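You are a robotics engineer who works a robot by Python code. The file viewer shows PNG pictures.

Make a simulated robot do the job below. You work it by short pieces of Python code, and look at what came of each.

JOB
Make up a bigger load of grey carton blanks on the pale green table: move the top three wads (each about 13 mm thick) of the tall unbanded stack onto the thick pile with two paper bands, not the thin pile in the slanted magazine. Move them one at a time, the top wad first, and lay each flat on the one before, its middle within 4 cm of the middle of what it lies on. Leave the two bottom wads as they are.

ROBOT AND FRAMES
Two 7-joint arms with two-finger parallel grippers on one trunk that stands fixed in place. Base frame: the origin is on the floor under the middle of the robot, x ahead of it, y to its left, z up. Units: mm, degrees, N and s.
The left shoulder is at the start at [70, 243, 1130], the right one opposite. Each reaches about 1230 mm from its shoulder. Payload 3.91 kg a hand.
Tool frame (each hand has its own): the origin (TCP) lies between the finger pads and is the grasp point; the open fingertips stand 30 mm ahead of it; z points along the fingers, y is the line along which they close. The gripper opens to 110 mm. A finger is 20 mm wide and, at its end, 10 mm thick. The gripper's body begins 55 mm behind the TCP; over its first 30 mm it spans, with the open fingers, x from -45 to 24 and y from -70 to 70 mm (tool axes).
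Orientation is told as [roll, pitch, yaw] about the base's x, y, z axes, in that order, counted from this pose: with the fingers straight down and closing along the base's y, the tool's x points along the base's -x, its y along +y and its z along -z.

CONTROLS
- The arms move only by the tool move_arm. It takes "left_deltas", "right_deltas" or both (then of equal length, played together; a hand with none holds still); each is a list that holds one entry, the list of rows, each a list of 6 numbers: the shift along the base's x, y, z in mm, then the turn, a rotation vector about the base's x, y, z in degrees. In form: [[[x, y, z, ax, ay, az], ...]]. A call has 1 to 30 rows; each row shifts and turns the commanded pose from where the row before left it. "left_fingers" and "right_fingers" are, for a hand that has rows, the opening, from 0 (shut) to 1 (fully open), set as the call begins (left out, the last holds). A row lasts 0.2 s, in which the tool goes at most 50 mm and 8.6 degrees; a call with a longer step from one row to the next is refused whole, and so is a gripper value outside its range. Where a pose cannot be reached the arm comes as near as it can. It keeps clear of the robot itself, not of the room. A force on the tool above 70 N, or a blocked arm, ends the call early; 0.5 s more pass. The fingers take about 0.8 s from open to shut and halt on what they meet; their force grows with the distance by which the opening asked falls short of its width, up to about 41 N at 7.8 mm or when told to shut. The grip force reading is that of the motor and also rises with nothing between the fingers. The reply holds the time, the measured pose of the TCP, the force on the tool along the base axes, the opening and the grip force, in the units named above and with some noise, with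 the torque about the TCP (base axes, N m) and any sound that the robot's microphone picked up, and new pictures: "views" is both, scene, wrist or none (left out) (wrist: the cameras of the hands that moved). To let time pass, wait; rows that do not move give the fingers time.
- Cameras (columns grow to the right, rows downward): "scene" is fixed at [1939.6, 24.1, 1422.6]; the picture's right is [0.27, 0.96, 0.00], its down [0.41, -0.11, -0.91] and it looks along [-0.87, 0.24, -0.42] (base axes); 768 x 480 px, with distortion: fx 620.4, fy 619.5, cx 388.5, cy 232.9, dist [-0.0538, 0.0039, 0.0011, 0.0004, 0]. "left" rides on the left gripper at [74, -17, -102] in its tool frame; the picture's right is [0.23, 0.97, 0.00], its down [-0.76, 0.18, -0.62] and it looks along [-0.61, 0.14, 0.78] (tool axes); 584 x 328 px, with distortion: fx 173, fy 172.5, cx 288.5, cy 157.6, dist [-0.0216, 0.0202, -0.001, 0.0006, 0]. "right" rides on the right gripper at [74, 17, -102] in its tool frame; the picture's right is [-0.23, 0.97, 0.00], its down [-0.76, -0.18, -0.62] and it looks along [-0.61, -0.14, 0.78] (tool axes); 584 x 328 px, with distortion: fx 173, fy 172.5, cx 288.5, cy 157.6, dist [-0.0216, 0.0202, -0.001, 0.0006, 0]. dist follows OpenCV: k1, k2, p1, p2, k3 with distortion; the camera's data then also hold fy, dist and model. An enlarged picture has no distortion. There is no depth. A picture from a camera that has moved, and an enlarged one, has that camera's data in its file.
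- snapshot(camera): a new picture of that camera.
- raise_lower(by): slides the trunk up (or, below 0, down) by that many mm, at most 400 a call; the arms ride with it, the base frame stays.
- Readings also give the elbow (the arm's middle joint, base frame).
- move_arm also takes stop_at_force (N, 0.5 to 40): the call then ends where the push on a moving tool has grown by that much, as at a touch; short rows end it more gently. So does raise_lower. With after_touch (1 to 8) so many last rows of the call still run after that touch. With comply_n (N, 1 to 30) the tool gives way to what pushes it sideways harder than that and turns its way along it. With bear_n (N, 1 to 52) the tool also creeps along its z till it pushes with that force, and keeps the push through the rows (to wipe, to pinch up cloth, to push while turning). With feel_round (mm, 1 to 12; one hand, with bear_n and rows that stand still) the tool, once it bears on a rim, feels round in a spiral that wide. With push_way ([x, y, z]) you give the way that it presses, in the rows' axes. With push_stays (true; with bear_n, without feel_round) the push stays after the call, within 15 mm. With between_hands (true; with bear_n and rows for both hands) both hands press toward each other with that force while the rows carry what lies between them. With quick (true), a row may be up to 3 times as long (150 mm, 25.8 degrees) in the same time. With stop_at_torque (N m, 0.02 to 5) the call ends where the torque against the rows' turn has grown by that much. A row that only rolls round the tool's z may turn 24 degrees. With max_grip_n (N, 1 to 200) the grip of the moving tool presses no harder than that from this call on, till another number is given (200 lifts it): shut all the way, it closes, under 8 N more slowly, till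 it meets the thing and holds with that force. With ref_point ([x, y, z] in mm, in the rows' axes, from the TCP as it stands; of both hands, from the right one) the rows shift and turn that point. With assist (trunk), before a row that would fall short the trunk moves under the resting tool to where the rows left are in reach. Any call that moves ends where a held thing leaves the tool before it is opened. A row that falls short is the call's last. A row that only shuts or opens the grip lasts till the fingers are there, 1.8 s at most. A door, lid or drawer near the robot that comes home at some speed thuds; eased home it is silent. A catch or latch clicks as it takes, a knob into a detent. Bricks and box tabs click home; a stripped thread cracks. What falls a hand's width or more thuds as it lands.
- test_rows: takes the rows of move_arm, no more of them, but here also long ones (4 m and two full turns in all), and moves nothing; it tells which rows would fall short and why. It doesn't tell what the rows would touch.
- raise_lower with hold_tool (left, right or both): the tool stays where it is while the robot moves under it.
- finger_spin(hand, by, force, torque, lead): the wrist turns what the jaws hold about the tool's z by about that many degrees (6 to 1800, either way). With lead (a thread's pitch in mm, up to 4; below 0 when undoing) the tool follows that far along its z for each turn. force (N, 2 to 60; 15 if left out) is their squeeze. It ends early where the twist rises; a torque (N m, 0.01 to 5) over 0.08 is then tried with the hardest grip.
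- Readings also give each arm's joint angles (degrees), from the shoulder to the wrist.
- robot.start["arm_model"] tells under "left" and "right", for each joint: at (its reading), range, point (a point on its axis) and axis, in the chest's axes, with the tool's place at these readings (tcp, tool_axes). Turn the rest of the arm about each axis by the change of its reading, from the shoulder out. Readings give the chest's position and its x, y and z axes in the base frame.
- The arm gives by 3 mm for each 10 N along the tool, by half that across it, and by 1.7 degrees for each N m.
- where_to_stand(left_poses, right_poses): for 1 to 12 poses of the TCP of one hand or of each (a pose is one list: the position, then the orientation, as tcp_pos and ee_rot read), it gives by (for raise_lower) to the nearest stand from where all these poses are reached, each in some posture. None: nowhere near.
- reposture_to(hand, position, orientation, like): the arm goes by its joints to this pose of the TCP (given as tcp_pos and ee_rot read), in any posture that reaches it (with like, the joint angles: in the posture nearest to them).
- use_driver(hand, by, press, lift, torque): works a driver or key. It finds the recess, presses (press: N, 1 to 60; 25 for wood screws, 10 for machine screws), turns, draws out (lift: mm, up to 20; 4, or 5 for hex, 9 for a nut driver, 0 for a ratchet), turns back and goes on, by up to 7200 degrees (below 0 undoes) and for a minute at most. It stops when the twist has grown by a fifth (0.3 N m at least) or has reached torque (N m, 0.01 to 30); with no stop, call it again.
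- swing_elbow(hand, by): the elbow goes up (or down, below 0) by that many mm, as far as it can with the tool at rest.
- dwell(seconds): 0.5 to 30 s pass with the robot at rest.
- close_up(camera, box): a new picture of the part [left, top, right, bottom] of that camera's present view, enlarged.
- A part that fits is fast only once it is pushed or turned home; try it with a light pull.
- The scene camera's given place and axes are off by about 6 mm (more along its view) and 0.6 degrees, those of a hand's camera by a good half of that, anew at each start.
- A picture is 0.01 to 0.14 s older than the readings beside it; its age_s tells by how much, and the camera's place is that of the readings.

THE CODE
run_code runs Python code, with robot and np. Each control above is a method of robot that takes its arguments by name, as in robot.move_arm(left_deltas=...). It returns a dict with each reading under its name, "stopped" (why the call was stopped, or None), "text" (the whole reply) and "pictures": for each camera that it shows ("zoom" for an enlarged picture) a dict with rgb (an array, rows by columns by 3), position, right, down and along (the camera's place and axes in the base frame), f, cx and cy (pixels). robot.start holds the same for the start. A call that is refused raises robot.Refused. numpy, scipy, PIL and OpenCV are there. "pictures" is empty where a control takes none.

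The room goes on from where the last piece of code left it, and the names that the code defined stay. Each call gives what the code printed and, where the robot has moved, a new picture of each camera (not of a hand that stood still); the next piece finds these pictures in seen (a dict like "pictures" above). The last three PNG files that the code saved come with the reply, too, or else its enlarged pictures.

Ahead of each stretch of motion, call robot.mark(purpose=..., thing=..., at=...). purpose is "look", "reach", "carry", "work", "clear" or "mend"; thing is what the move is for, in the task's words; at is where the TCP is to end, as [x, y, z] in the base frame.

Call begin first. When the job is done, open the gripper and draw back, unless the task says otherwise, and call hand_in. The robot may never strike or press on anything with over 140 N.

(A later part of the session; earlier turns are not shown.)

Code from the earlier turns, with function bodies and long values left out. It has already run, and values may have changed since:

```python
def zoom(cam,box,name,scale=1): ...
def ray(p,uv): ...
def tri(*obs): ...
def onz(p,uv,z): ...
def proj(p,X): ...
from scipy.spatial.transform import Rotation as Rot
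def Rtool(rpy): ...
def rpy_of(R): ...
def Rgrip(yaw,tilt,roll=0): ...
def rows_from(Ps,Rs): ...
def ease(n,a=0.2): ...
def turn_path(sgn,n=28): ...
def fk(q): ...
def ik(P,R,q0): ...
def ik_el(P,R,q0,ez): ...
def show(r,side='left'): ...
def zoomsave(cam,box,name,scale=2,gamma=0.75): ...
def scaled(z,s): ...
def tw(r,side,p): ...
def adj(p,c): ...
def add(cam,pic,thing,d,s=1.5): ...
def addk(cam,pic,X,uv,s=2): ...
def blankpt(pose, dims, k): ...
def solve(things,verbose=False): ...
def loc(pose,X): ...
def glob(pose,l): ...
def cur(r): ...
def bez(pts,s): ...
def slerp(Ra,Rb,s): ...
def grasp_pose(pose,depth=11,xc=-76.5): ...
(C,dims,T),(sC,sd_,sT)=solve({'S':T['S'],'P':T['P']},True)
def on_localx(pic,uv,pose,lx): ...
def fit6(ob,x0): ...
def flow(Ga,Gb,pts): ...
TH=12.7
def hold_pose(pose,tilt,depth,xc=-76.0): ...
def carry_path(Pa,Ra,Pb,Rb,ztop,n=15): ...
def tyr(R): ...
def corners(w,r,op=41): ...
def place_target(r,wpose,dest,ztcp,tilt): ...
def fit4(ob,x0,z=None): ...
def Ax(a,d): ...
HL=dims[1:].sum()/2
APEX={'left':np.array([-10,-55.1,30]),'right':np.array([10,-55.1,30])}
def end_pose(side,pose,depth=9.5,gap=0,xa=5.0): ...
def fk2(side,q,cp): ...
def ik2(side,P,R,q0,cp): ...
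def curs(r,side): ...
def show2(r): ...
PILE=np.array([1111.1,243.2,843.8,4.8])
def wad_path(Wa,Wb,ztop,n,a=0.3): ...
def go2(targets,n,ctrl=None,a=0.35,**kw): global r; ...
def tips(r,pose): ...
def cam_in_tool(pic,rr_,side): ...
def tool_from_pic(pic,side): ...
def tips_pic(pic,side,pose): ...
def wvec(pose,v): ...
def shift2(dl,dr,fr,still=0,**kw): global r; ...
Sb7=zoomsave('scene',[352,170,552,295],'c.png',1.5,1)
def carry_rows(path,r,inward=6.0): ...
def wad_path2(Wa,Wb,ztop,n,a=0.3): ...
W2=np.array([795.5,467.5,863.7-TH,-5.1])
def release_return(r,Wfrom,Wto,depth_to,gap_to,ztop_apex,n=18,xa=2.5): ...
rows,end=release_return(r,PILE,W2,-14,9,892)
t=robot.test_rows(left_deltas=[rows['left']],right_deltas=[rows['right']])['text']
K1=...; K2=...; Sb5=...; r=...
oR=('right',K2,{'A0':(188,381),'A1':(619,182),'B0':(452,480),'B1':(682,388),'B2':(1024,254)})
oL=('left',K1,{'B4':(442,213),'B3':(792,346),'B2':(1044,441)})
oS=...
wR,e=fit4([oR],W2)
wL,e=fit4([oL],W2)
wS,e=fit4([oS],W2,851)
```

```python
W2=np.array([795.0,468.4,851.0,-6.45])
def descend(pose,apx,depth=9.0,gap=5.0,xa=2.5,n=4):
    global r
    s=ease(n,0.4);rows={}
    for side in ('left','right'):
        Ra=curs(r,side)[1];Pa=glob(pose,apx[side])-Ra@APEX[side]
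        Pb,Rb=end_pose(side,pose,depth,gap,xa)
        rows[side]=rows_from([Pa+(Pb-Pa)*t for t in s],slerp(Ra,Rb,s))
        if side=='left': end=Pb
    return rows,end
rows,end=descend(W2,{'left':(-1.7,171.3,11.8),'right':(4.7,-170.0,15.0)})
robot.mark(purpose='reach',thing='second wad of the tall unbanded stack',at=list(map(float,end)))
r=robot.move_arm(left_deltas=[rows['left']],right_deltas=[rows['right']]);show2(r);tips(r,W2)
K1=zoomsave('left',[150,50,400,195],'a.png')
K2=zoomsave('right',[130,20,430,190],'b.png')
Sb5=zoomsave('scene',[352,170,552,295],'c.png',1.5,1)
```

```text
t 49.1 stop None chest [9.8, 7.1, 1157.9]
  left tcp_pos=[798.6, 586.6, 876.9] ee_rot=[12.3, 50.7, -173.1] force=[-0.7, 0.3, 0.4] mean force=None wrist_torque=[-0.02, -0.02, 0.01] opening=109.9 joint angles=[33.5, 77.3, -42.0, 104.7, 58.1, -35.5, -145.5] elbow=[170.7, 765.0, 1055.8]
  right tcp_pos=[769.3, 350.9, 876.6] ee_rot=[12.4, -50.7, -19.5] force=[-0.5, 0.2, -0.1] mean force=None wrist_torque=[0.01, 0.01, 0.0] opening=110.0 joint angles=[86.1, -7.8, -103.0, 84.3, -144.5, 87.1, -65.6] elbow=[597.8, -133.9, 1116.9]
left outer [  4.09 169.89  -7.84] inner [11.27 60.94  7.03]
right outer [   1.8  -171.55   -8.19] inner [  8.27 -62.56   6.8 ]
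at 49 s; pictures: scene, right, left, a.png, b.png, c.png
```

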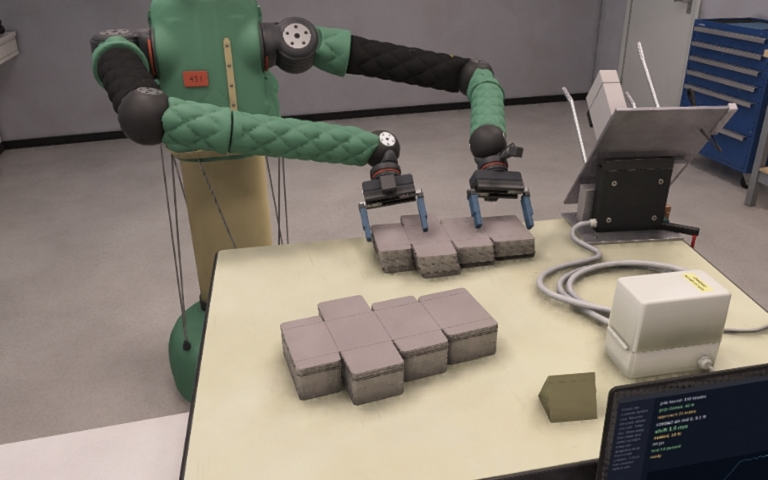

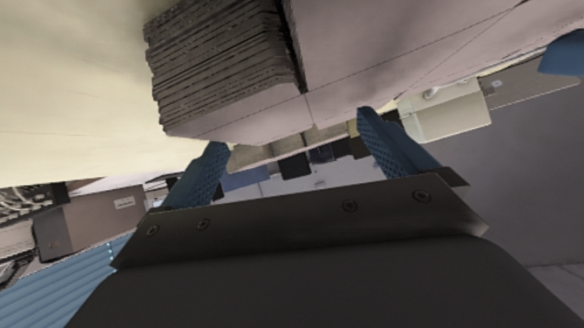

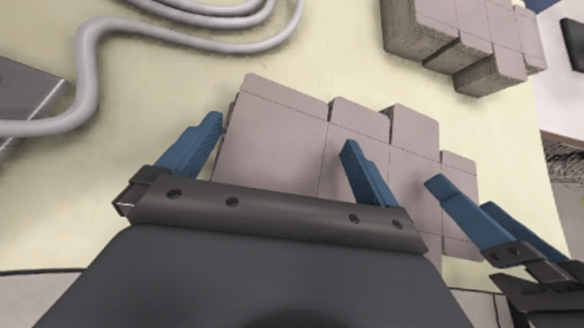

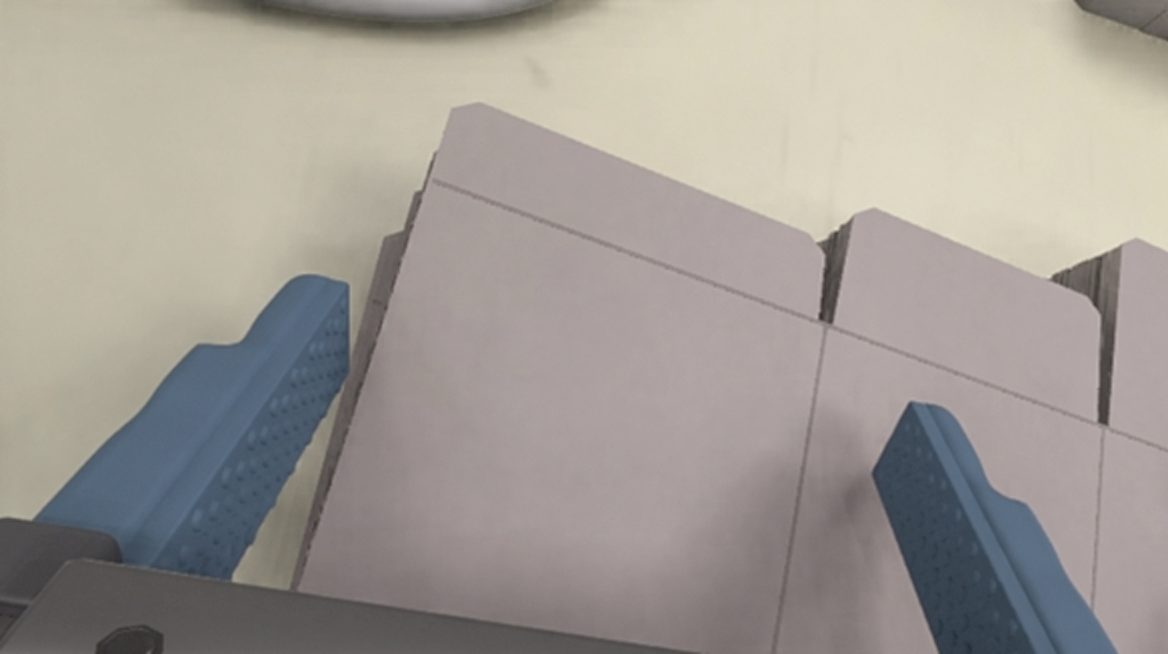

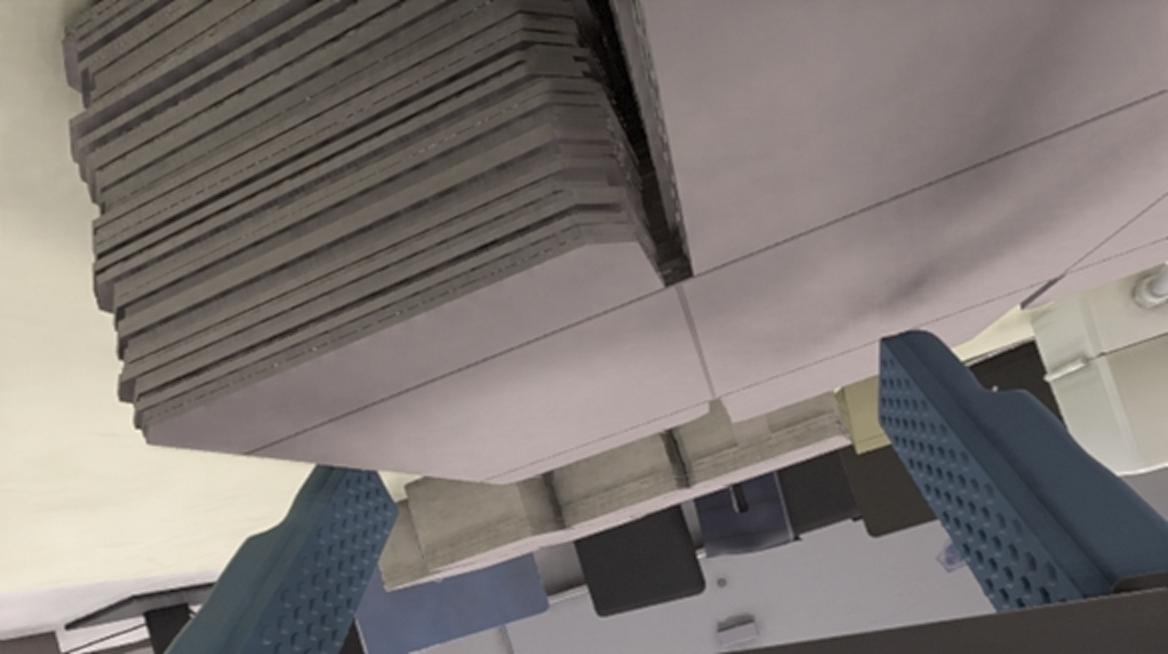

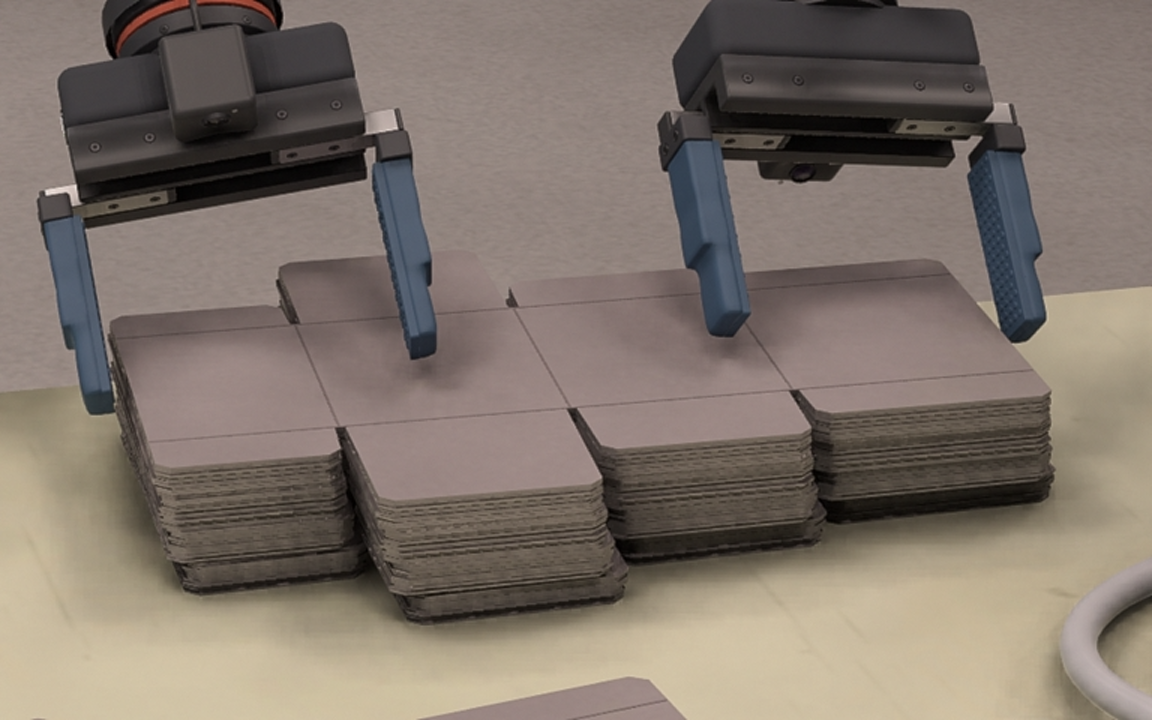

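```python
oR=('right',K2,{'A0':(246,453),'A1':(678,281),'B0':(484,483),'B1':(715,399),'B2':(1062,276)})
oL=('left',K1,{'B4':(432,179),'B3':(826,324),'B2':(1104,427)})
wR,e=fit4([oR],W2);print(wR,e)
wL,e=fit4([oL],W2);print(wL,e)
oL_=tips_pic(K1,'left',wL);oR_=tips_pic(K2,'right',wR)
def squeeze_lift(pose,oL_,oR_,depth=9.3,pre=6.8,xa=2.5,lift=12):
    rows={}
    for side,sg,o in (('left',-1,oL_),('right',1,oR_)):
        gap=abs(o[1])-HL;dz=np.clip(-depth-o[2],-2.5,2.5);dx=np.clip(xa-o[0],-3,3)
        seq=[((dx,sg*gap*0.6,dz),0),((0,sg*(gap*0.4+pre*0.15),0),0),((0,sg*pre*0.4,0),0.15),((0,sg*pre*0.3,0),0.15),((0,sg*pre*0.15,lift*0.1),0.1),((0,0,lift*0.3),0),((0,0,lift*0.4),0),((0,0,lift*0.2),0)]
        rows[side]=[list(map(float,np.r_[wvec(pose,v),wvec(pose,(sg*a,0,0))])) for v,a in seq]
    return rows
assert 6<-oL_[2]<11.5 and 6<-oR_[2]<11.5
rows=squeeze_lift(W2,oL_,oR_)
robot.mark(purpose='carry',thing='second wad of the tall unbanded stack',at=list(map(float,curs(r,'left')[0]+np.array(rows['left'])[:,:3].sum(0))))
r=robot.move_arm(left_deltas=[rows['left']],right_deltas=[rows['right']]);show2(r)
K5=zoomsave('left',[150,50,400,195],'a.png')
K6=zoomsave('right',[130,20,430,190],'b.png')
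Sb7=zoomsave('scene',[352,170,552,295],'c.png',1.5,1)
```

```text
[793.91 467.52 850.69  -6.38] 1.4195022083095579
[795.79 469.54 850.27  -6.71] 0.1260776682476732
left outer [  3.19 169.56  -8.01] inner [10.31 60.59  6.83]
right outer [   2.85 -170.58   -8.51] inner [  9.75 -61.61   6.49]
t 51.0 stop None chest [10.1, 7.5, 1157.9]
  left tcp_pos=[798.4, 583.4, 887.1] ee_rot=[10.5, 51.0, -173.7] force=[3.7, 25.5, -2.3] mean force=None wrist_torque=[0.69, -0.07, 0.28] opening=110.0 joint angles=[33.7, 77.5, -41.5, 106.0, 55.3, -37.4, -143.0] elbow=[171.4, 764.3, 1058.0]
  right tcp_pos=[772.4, 357.1, 885.6] ee_rot=[10.9, -50.9, -19.2] force=[-3.6, -25.2, -2.5] mean force=None wrist_torque=[-0.6, 0.11, -0.21] opening=110.1 joint angles=[86.9, -8.7, -102.8, 83.2, -143.4, 88.0, -66.3] elbow=[599.7, -125.1, 1122.3]
at 51 s; pictures: scene, right, left, a.png, b.png, c.png
```

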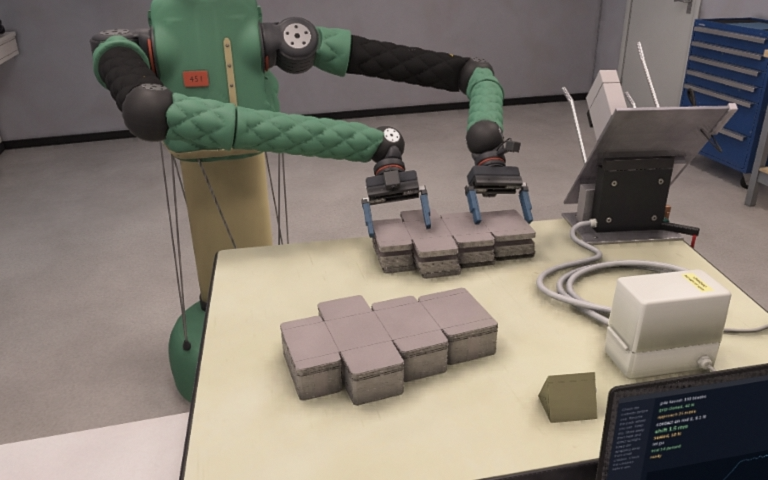

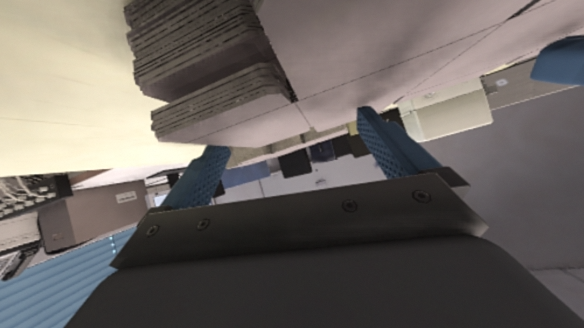

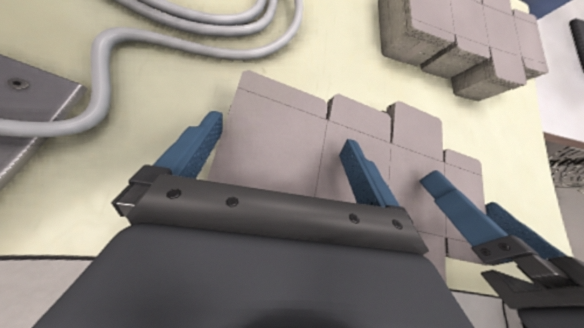

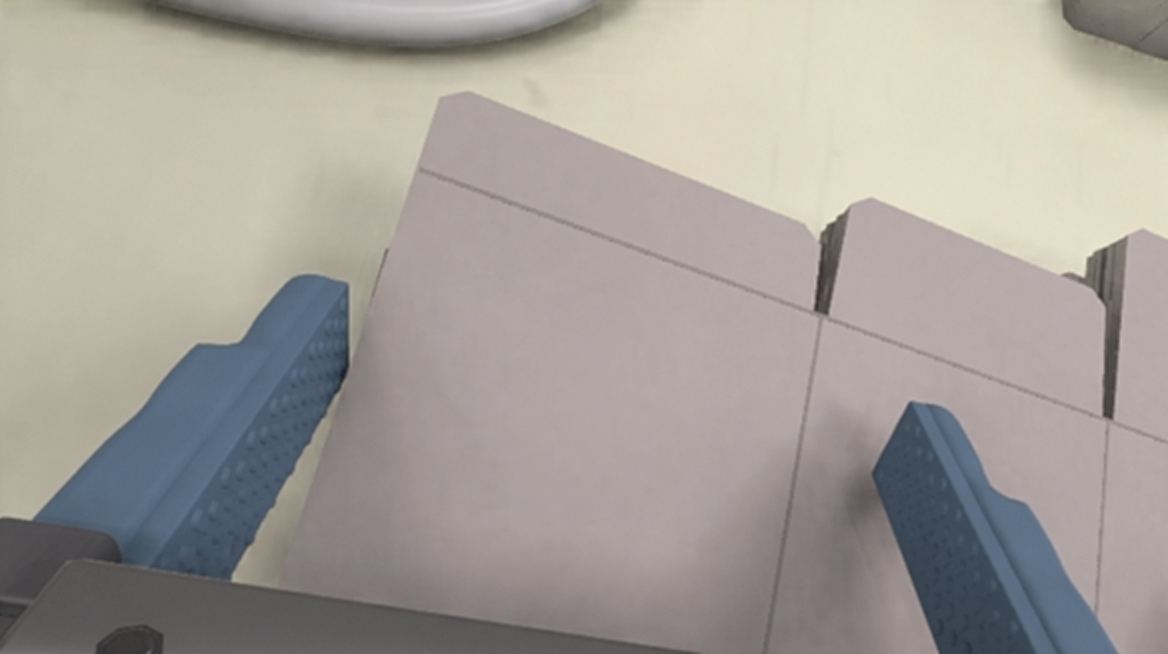

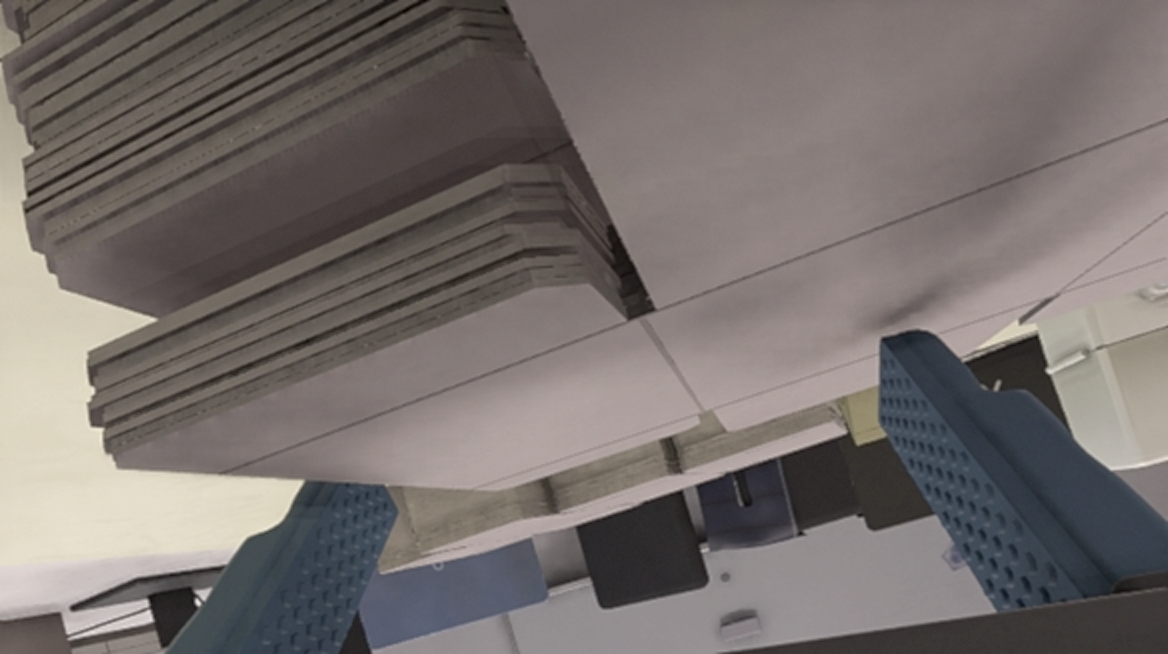

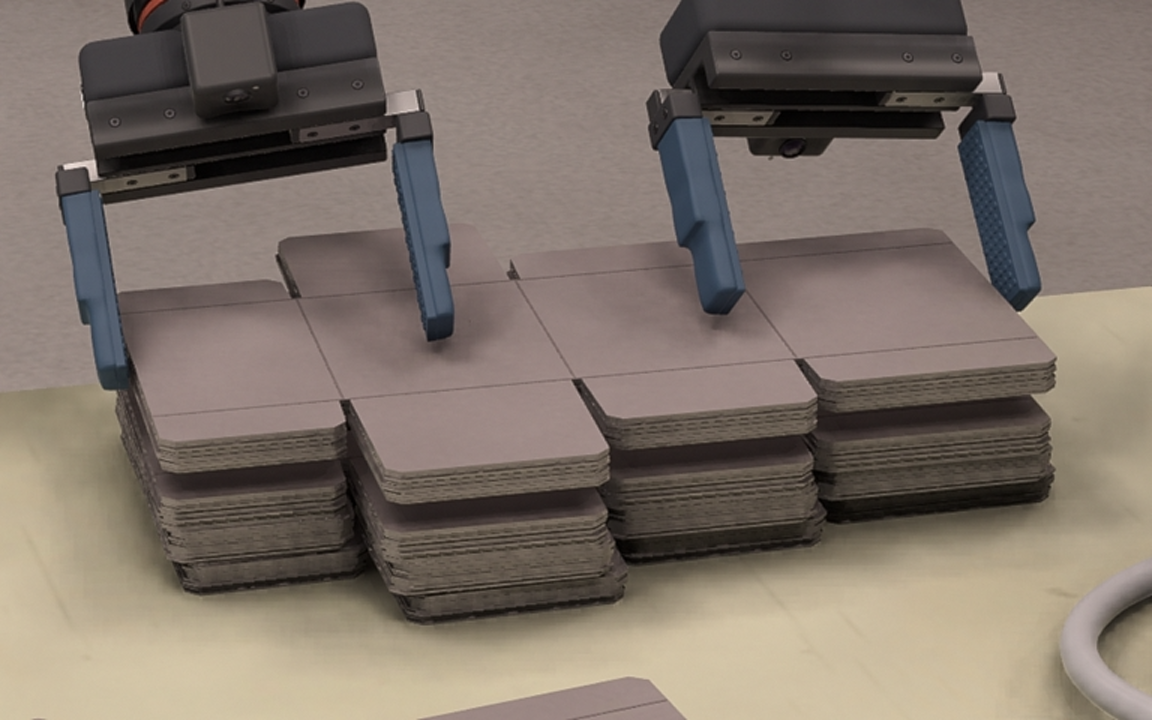

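```python
w,e=fit4([('scene',Sb7,{'A1':(299,298),'A2':(516,279),'B0':(152,416),'B1':(345,399),'B2':(575,378),'B3':(798,358),'B4':(1039,337),'A4':(953,242)})],W2,862.5);print(w,e)
Wh=w
path=wad_path2(Wh,PILE+[0,0.5,2*TH+10,0],905,22)
print(np.array(path).round(0).tolist())
cr=carry_rows(path,r)
for side,sg in (('left',-1),('right',1)):
    for row in cr[side]: row[1]+=sg*1.0/len(cr[side])
t=robot.test_rows(left_deltas=[cr['left']],right_deltas=[cr['right']])['text'];print(t)
if 'every row is in reach' in t:
    robot.mark(purpose='carry',thing='second wad, onto the first on the banded pile',at=list(map(float,curs(r,'left')[0]+np.array(cr['left'])[:,:3].sum(0))))
    r=robot.move_arm(left_deltas=[cr['left']],right_deltas=[cr['right']]);show2(r)
    K8=zoomsave('right',[130,20,430,190],'b.png')
    Sp1=zoomsave('scene',[265,245,513,410],'c.png',1.5,1)
```

```text
[795.01 469.34 862.54  -5.76] 1.213353180219243
[[795.0, 469.0, 863.0, -6.0], [796.0, 469.0, 864.0, -6.0], [798.0, 467.0, 869.0, -6.0], [805.0, 462.0, 875.0, -5.0], [815.0, 455.0, 881.0, -5.0], [829.0, 445.0, 886.0, -5.0], [846.0, 433.0, 891.0, -4.0], [866.0, 418.0, 894.0, -3.0], [888.0, 403.0, 897.0, -3.0], [909.0, 388.0, 899.0, -2.0], [930.0, 373.0, 900.0, -1.0], [951.0, 358.0, 901.0, -1.0], [972.0, 343.0, 901.0, 0.0], [993.0, 328.0, 901.0, 1.0], [1014.0, 313.0, 900.0, 2.0], [1035.0, 298.0, 899.0, 2.0], [1056.0, 283.0, 897.0, 3.0], [1074.0, 270.0, 894.0, 4.0], [1088.0, 260.0, 891.0, 4.0], [1099.0, 252.0, 888.0, 4.0], [1106.0, 247.0, 884.0, 5.0], [1110.0, 244.0, 881.0, 5.0], [1111.0, 244.0, 879.0, 5.0]]
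every row is in reach
t 55.7 stop None chest [15.9, 3.7, 1155.2]
  left tcp_pos=[1093.1, 355.7, 902.0] ee_rot=[10.7, 50.9, -163.0] force=[-1.7, 20.5, -3.0] mean force=None wrist_torque=[0.54, 0.01, 0.26] opening=110.0 joint angles=[59.0, 35.0, -48.1, 74.0, 31.5, -57.4, -137.1] elbow=[478.1, 531.2, 937.5]
  right tcp_pos=[1108.1, 126.5, 902.6] ee_rot=[11.3, -51.1, -9.1] force=[2.3, -22.2, -2.2] mean force=None wrist_torque=[-0.51, 0.04, -0.23] opening=110.1 joint angles=[87.8, 4.5, -102.0, 56.1, -134.6, 48.7, -100.9] elbow=[608.7, -250.7, 1126.8]
at 56 s; pictures: scene, right, left, b.png, c.png
```

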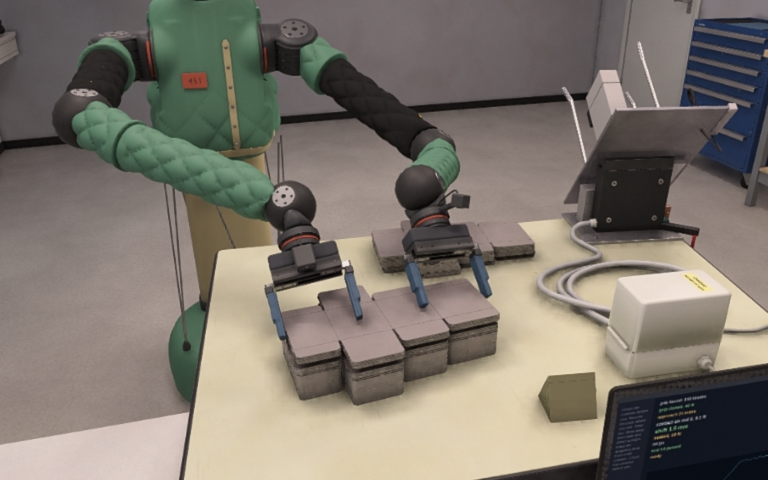

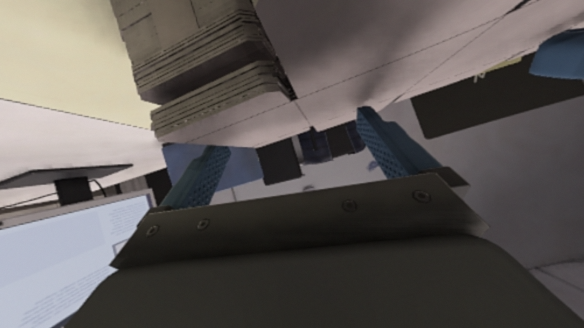

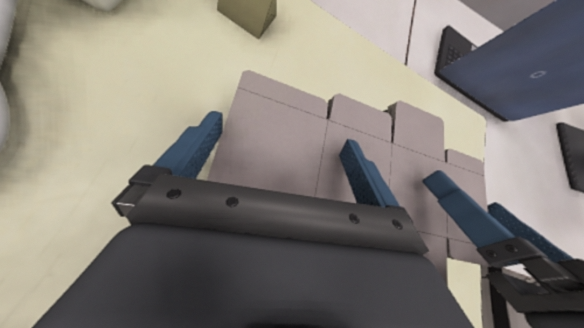

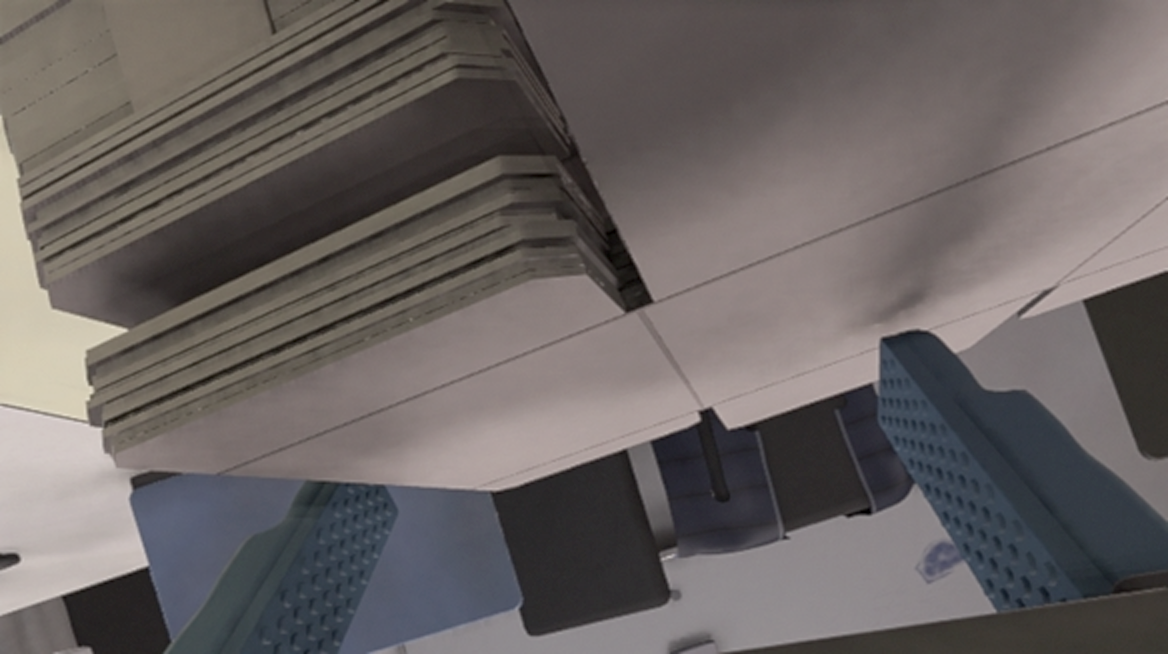

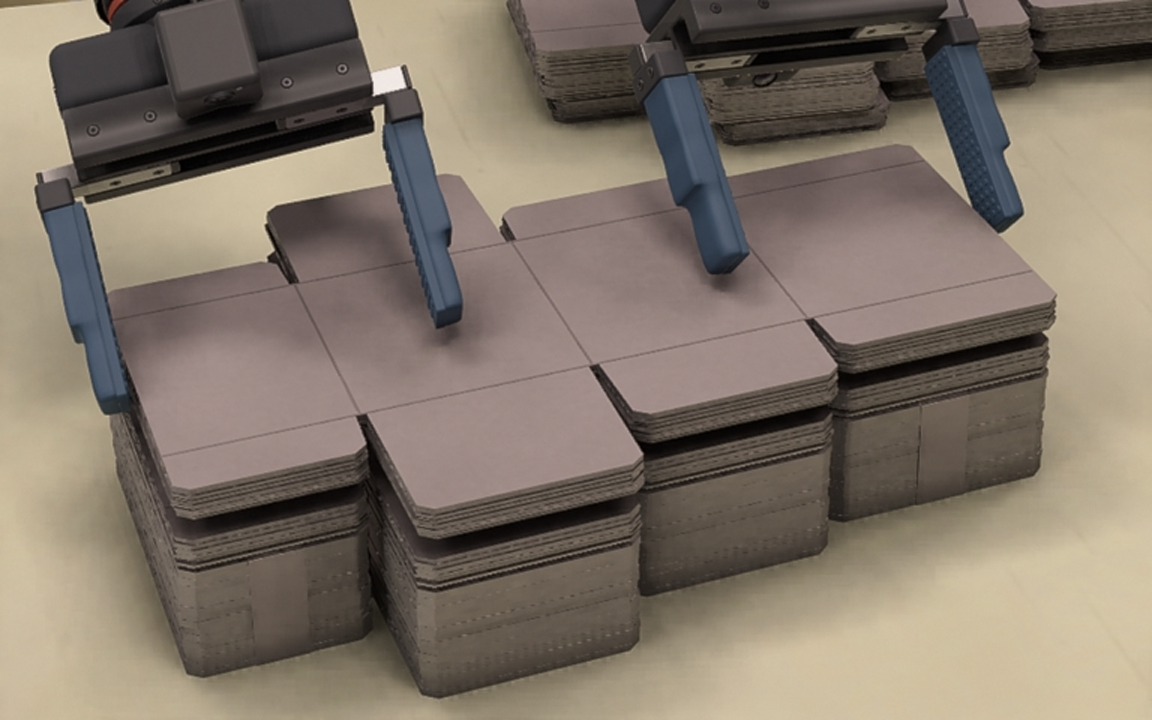

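```python
robot.mark(purpose='carry',thing='second wad, onto the first on the banded pile',at=[1093,356,893])
shift2((0,-0.5,-9.5),(0,-0.5,-9.5),[0.3,0.35,0.25,0.1],still=2)
for a,b in [((165,468),(170,498)),((391,500),(397,533)),((590,485),(592,514)),((1040,395),(1040,423))]:
    print(onz(adj(Sb7,C['scene']),b,863.7-2*TH)-onz(adj(Sb5,C['scene']),a,863.7-TH))
W3=np.array([795.5,469.0,863.7-2*TH,-6.0])
fz=r['left_mean force'][2]+r['right_mean force'][2];print('fz',fz)
if fz>-3.2:
    rows,end=release_return(r,PILE,W3,-14,10,900)
    t=robot.test_rows(left_deltas=[rows['left']],right_deltas=[rows['right']])['text'];print(t)
    if 'every row is in reach' in t:
        robot.mark(purpose='clear',thing='second wad, laid on the banded pile',at=list(map(float,curs(r,'left')[0]+np.array(rows['left'])[:2,:3].sum(0))))
        r=robot.move_arm(left_deltas=[rows['left'][:2]],right_deltas=[rows['right'][:2]]);show2(r)
        if abs(r['left_force'][1])<4 and r['stopped'] is None:
            robot.mark(purpose='reach',thing='third wad of the tall unbanded stack',at=list(map(float,end)))
            r=robot.move_arm(left_deltas=[rows['left'][2:]],right_deltas=[rows['right'][2:]]);show2(r);tips(r,W3)
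            K1=zoomsave('left',[150,50,400,195],'a.png')
            K2=zoomsave('right',[130,0,430,170],'b.png')
            Sb5=zoomsave('scene',[352,170,552,295],'c.png',1.5,1)
```

```text
t 57.0 stop None chest [14.0, 5.0, 1155.6]
  left tcp_pos=[1091.9, 355.2, 893.2] ee_rot=[10.7, 51.0, -163.0] force=[-1.3, 20.7, -2.2] mean force=[-1.68, 21.15, -1.89] wrist_torque=[0.6, 0.05, 0.28] opening=110.0 joint angles=[58.5, 35.0, -48.2, 73.9, 31.1, -56.9, -136.8] elbow=[473.3, 531.7, 935.0]
  right tcp_pos=[1110.0, 126.0, 893.9] ee_rot=[11.1, -51.2, -9.1] force=[0.0, -20.6, 1.1] mean force=[0.81, -20.8, 0.46] wrist_torque=[-0.6, -0.04, -0.25] opening=110.1 joint angles=[87.3, 4.3, -102.2, 55.5, -135.1, 48.1, -100.7] elbow=[610.6, -248.0, 1124.1]
   left_mean force: [-1.68, 21.15, -1.89]
   right_mean force: [0.81, -20.8, 0.46]
[ -1.04   1.86 -12.7 ]
[  0.99   1.98 -12.7 ]
[ -2.02   1.96 -12.7 ]
[ -2.09   2.29 -12.7 ]
fz -1.43
left [(1101, 415, 860), (1101, 416, 863), (1100, 418, 872), (1093, 424, 884), (1077, 436, 892), (1056, 453, 896), (1030, 473, 898), (1004, 493, 899), (978, 513, 900), (951, 533, 900), (925, 553, 900), (899, 573, 899), (873, 594, 897), (848, 614, 894), (826, 630, 889), (812, 642, 879), (807, 646, 866), (806, 646, 856), (806, 646, 853)]
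right [(1128, 68, 861), (1128, 67, 864), (1126, 67, 874), (1117, 72, 886), (1099, 85, 892), (1074, 101, 896), (1045, 122, 898), (1015, 142, 899), (986, 162, 900), (956, 182, 900), (927, 203, 899), (897, 223, 899), (867, 243, 897), (838, 263, 894), (813, 279, 890), (796, 291, 880), (789, 296, 866), (788, 296, 857), (788, 296, 853)]
every row is in reach
t 58.0 stop None chest [14.0, 4.7, 1155.6]
  left tcp_pos=[1091.9, 357.2, 893.9] ee_rot=[12.6, 50.8, -162.4] force=[0.0, 0.1, -0.7] mean force=None wrist_torque=[0.0, -0.01, -0.02] opening=109.9 joint angles=[58.4, 35.3, -47.8, 73.7, 32.7, -55.8, -137.6] elbow=[471.2, 533.6, 936.2]
  right tcp_pos=[1108.1, 124.6, 894.3] ee_rot=[13.0, -50.9, -9.9] force=[-0.6, 0.0, 0.1] mean force=None wrist_torque=[0.0, 0.01, 0.01] opening=110.0 joint angles=[87.2, 5.1, -101.9, 56.4, -135.0, 47.1, -100.6] elbow=[611.4, -252.7, 1123.9]
t 62.0 stop None chest [9.2, 7.4, 1158.7]
  left tcp_pos=[797.8, 588.4, 885.6] ee_rot=[12.6, 50.9, -173.0] force=[0.7, 0.0, -0.8] mean force=None wrist_torque=[0.0, 0.0, 0.01] opening=109.9 joint angles=[32.9, 77.7, -40.8, 105.1, 58.8, -35.8, -145.8] elbow=[170.2, 763.7, 1057.5]
  right tcp_pos=[767.0, 352.0, 886.4] ee_rot=[12.5, -51.1, -19.9] force=[-0.5, -0.3, 0.5] mean force=None wrist_torque=[0.03, 0.01, -0.02] opening=110.0 joint angles=[87.6, -8.2, -103.7, 84.6, -143.3, 87.2, -64.7] elbow=[598.3, -127.9, 1129.7]
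left outer [  4.26 170.8   13.49] inner [10.28 61.81 28.66]
right outer [  -2.44 -171.45   14.44] inner [  5.39 -62.55  29.41]
at 62 s; pictures: scene, right, left, a.png, b.png, c.png
```

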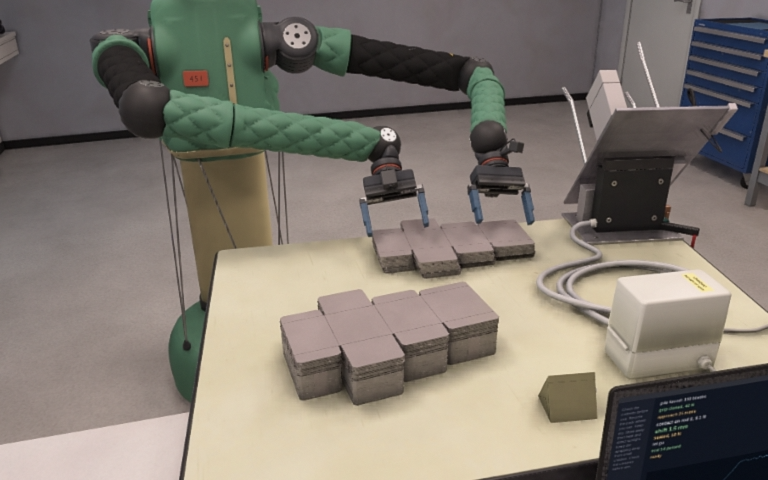

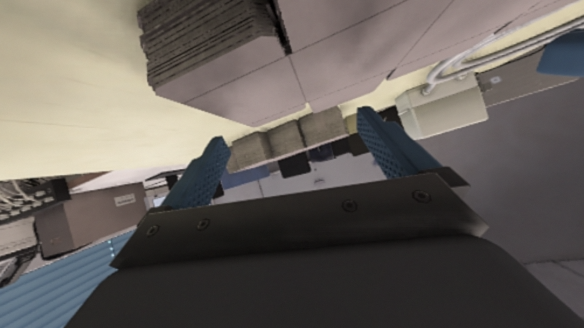

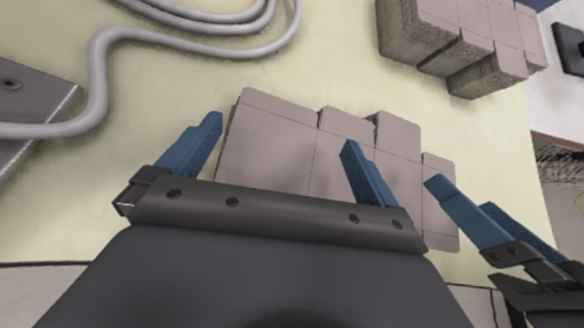

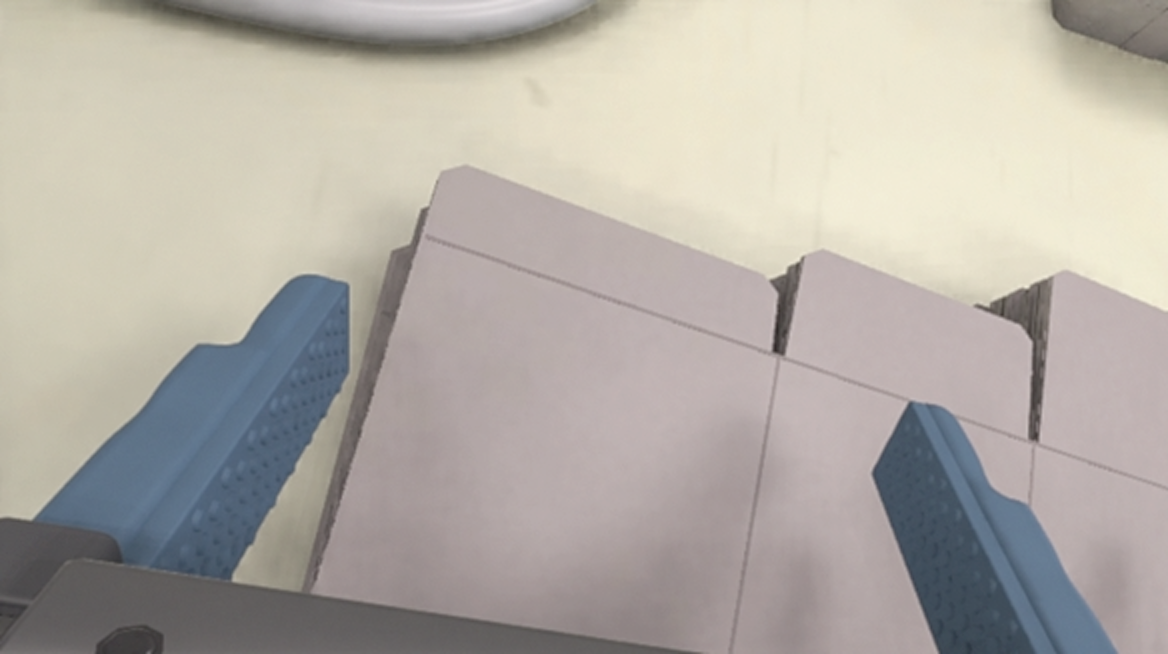

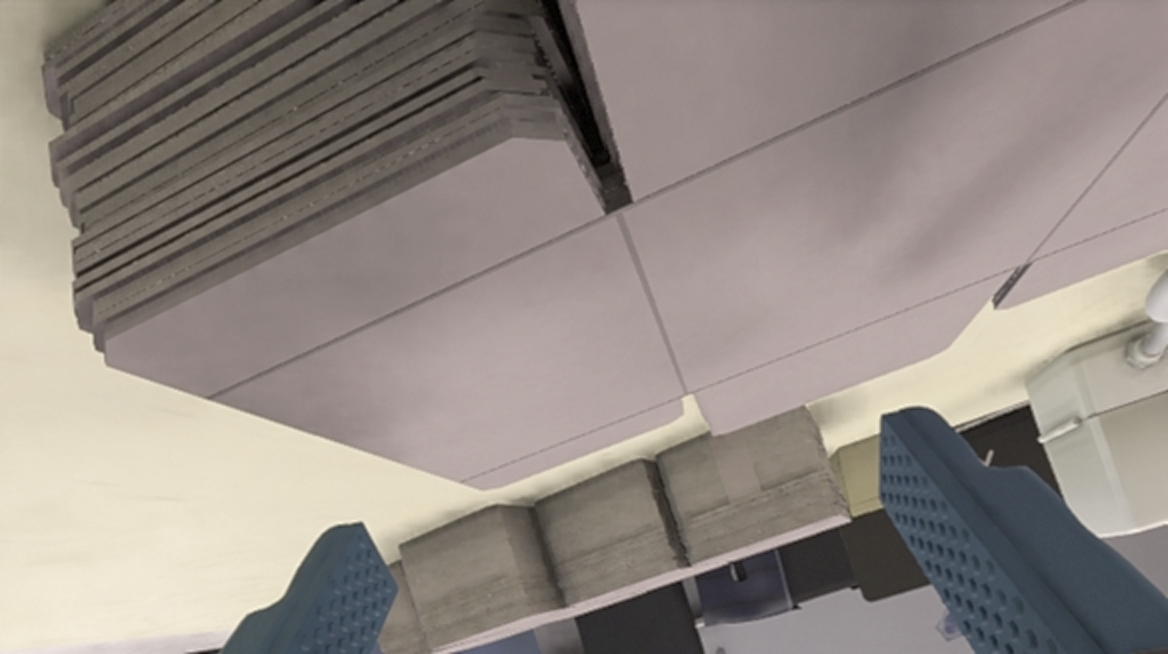

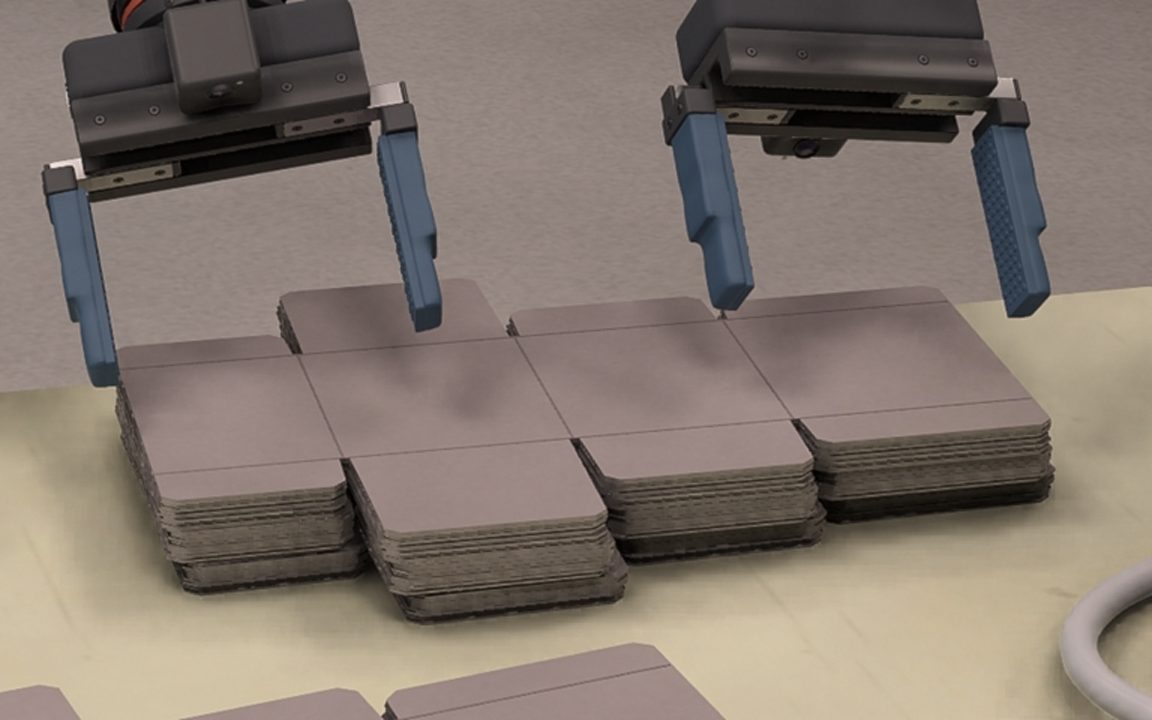

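```python
oR=('right',K2,{'A0':(208,398),'A1':(618,210),'B0':(462,483),'B1':(687,394),'B2':(1028,262)})
oL=('left',K1,{'B4':(424,236),'B3':(780,355),'B2':(1035,443)})
oS=('scene',Sb5,{'A1':(299,354),'A2':(514,337),'A3':(724,319),'A4':(949,301),'B0':(153,474),'B1':(344,457),'B2':(573,437),'B3':(794,418),'B4':(1032,397)})
wR,e=fit4([oR],W3);print(wR,e)
wL,e=fit4([oL],W3);print(wL,e)
wS,e=fit4([oS],W3,838.3);print(wS,e)
oL_=tips_pic(K1,'left',wL);oR_=tips_pic(K2,'right',wR)
tips(r,wS)
W3=np.mean([wR,wL,wS],axis=0);print(W3)
aL=0.6*oL_+0.4*loc(wS,tw(r,'left',APEX['left']));aR=0.6*oR_+0.4*loc(wS,tw(r,'right',APEX['right']))
assert max(abs(aL[1]-171),abs(aR[1]+171),abs(aL[2]-14),abs(aR[2]-14))<4
rows,end=descend(W3,{'left':aL,'right':aR},depth=9.5,gap=5.5)
robot.mark(purpose='reach',thing='third wad of the tall unbanded stack',at=list(map(float,end)))
r=robot.move_arm(left_deltas=[rows['left']],right_deltas=[rows['right']]);show2(r);tips(r,W3)
K1=zoomsave('left',[150,50,400,195],'a.png')
K2=zoomsave('right',[130,20,430,190],'b.png')
Sb5=zoomsave('scene',[352,170,552,295],'c.png',1.5,1)
```

```text
[791.89 469.6  838.06  -5.75] 0.8150578887902228
[795.13 471.02 837.22  -5.88] 0.5185183997551
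[794.64 469.4  838.31  -6.12] 0.7121630137757128
left outer [  4.47 169.89  13.82] inner [10.06 60.91 29.18]
right outer [   0.15 -169.55   14.38] inner [  8.28 -60.69  29.45]
left outer [  4.81 170.49  13.48] inner [11.05 61.52 28.64]
right outer [  -1.19 -171.77   14.42] inner [  6.41 -62.85  29.4 ]
[793.89 470.01 837.86  -5.92]
t 63.1 stop None chest [9.4, 7.3, 1158.7]
  left tcp_pos=[796.7, 589.9, 863.6] ee_rot=[12.0, 51.1, -173.2] force=[0.5, -0.2, 0.5] mean force=None wrist_torque=[-0.01, 0.03, 0.02] opening=109.9 joint angles=[31.4, 77.2, -41.2, 104.6, 55.8, -34.4, -144.0] elbow=[168.9, 765.3, 1049.9]
  right tcp_pos=[769.7, 352.2, 862.0] ee_rot=[12.4, -50.6, -19.3] force=[0.3, 0.8, -0.1] mean force=None wrist_torque=[0.0, 0.04, -0.01] opening=110.0 joint angles=[86.4, -8.3, -104.9, 83.8, -144.1, 85.6, -64.4] elbow=[597.1, -124.6, 1118.4]
left outer [  4.8  171.64  -7.66] inner [11.13 62.57  6.72]
right outer [   1.87 -171.65   -9.7 ] inner [  8.99 -62.71   5.32]
at 63 s; pictures: scene, right, left, a.png, b.png, c.png
```

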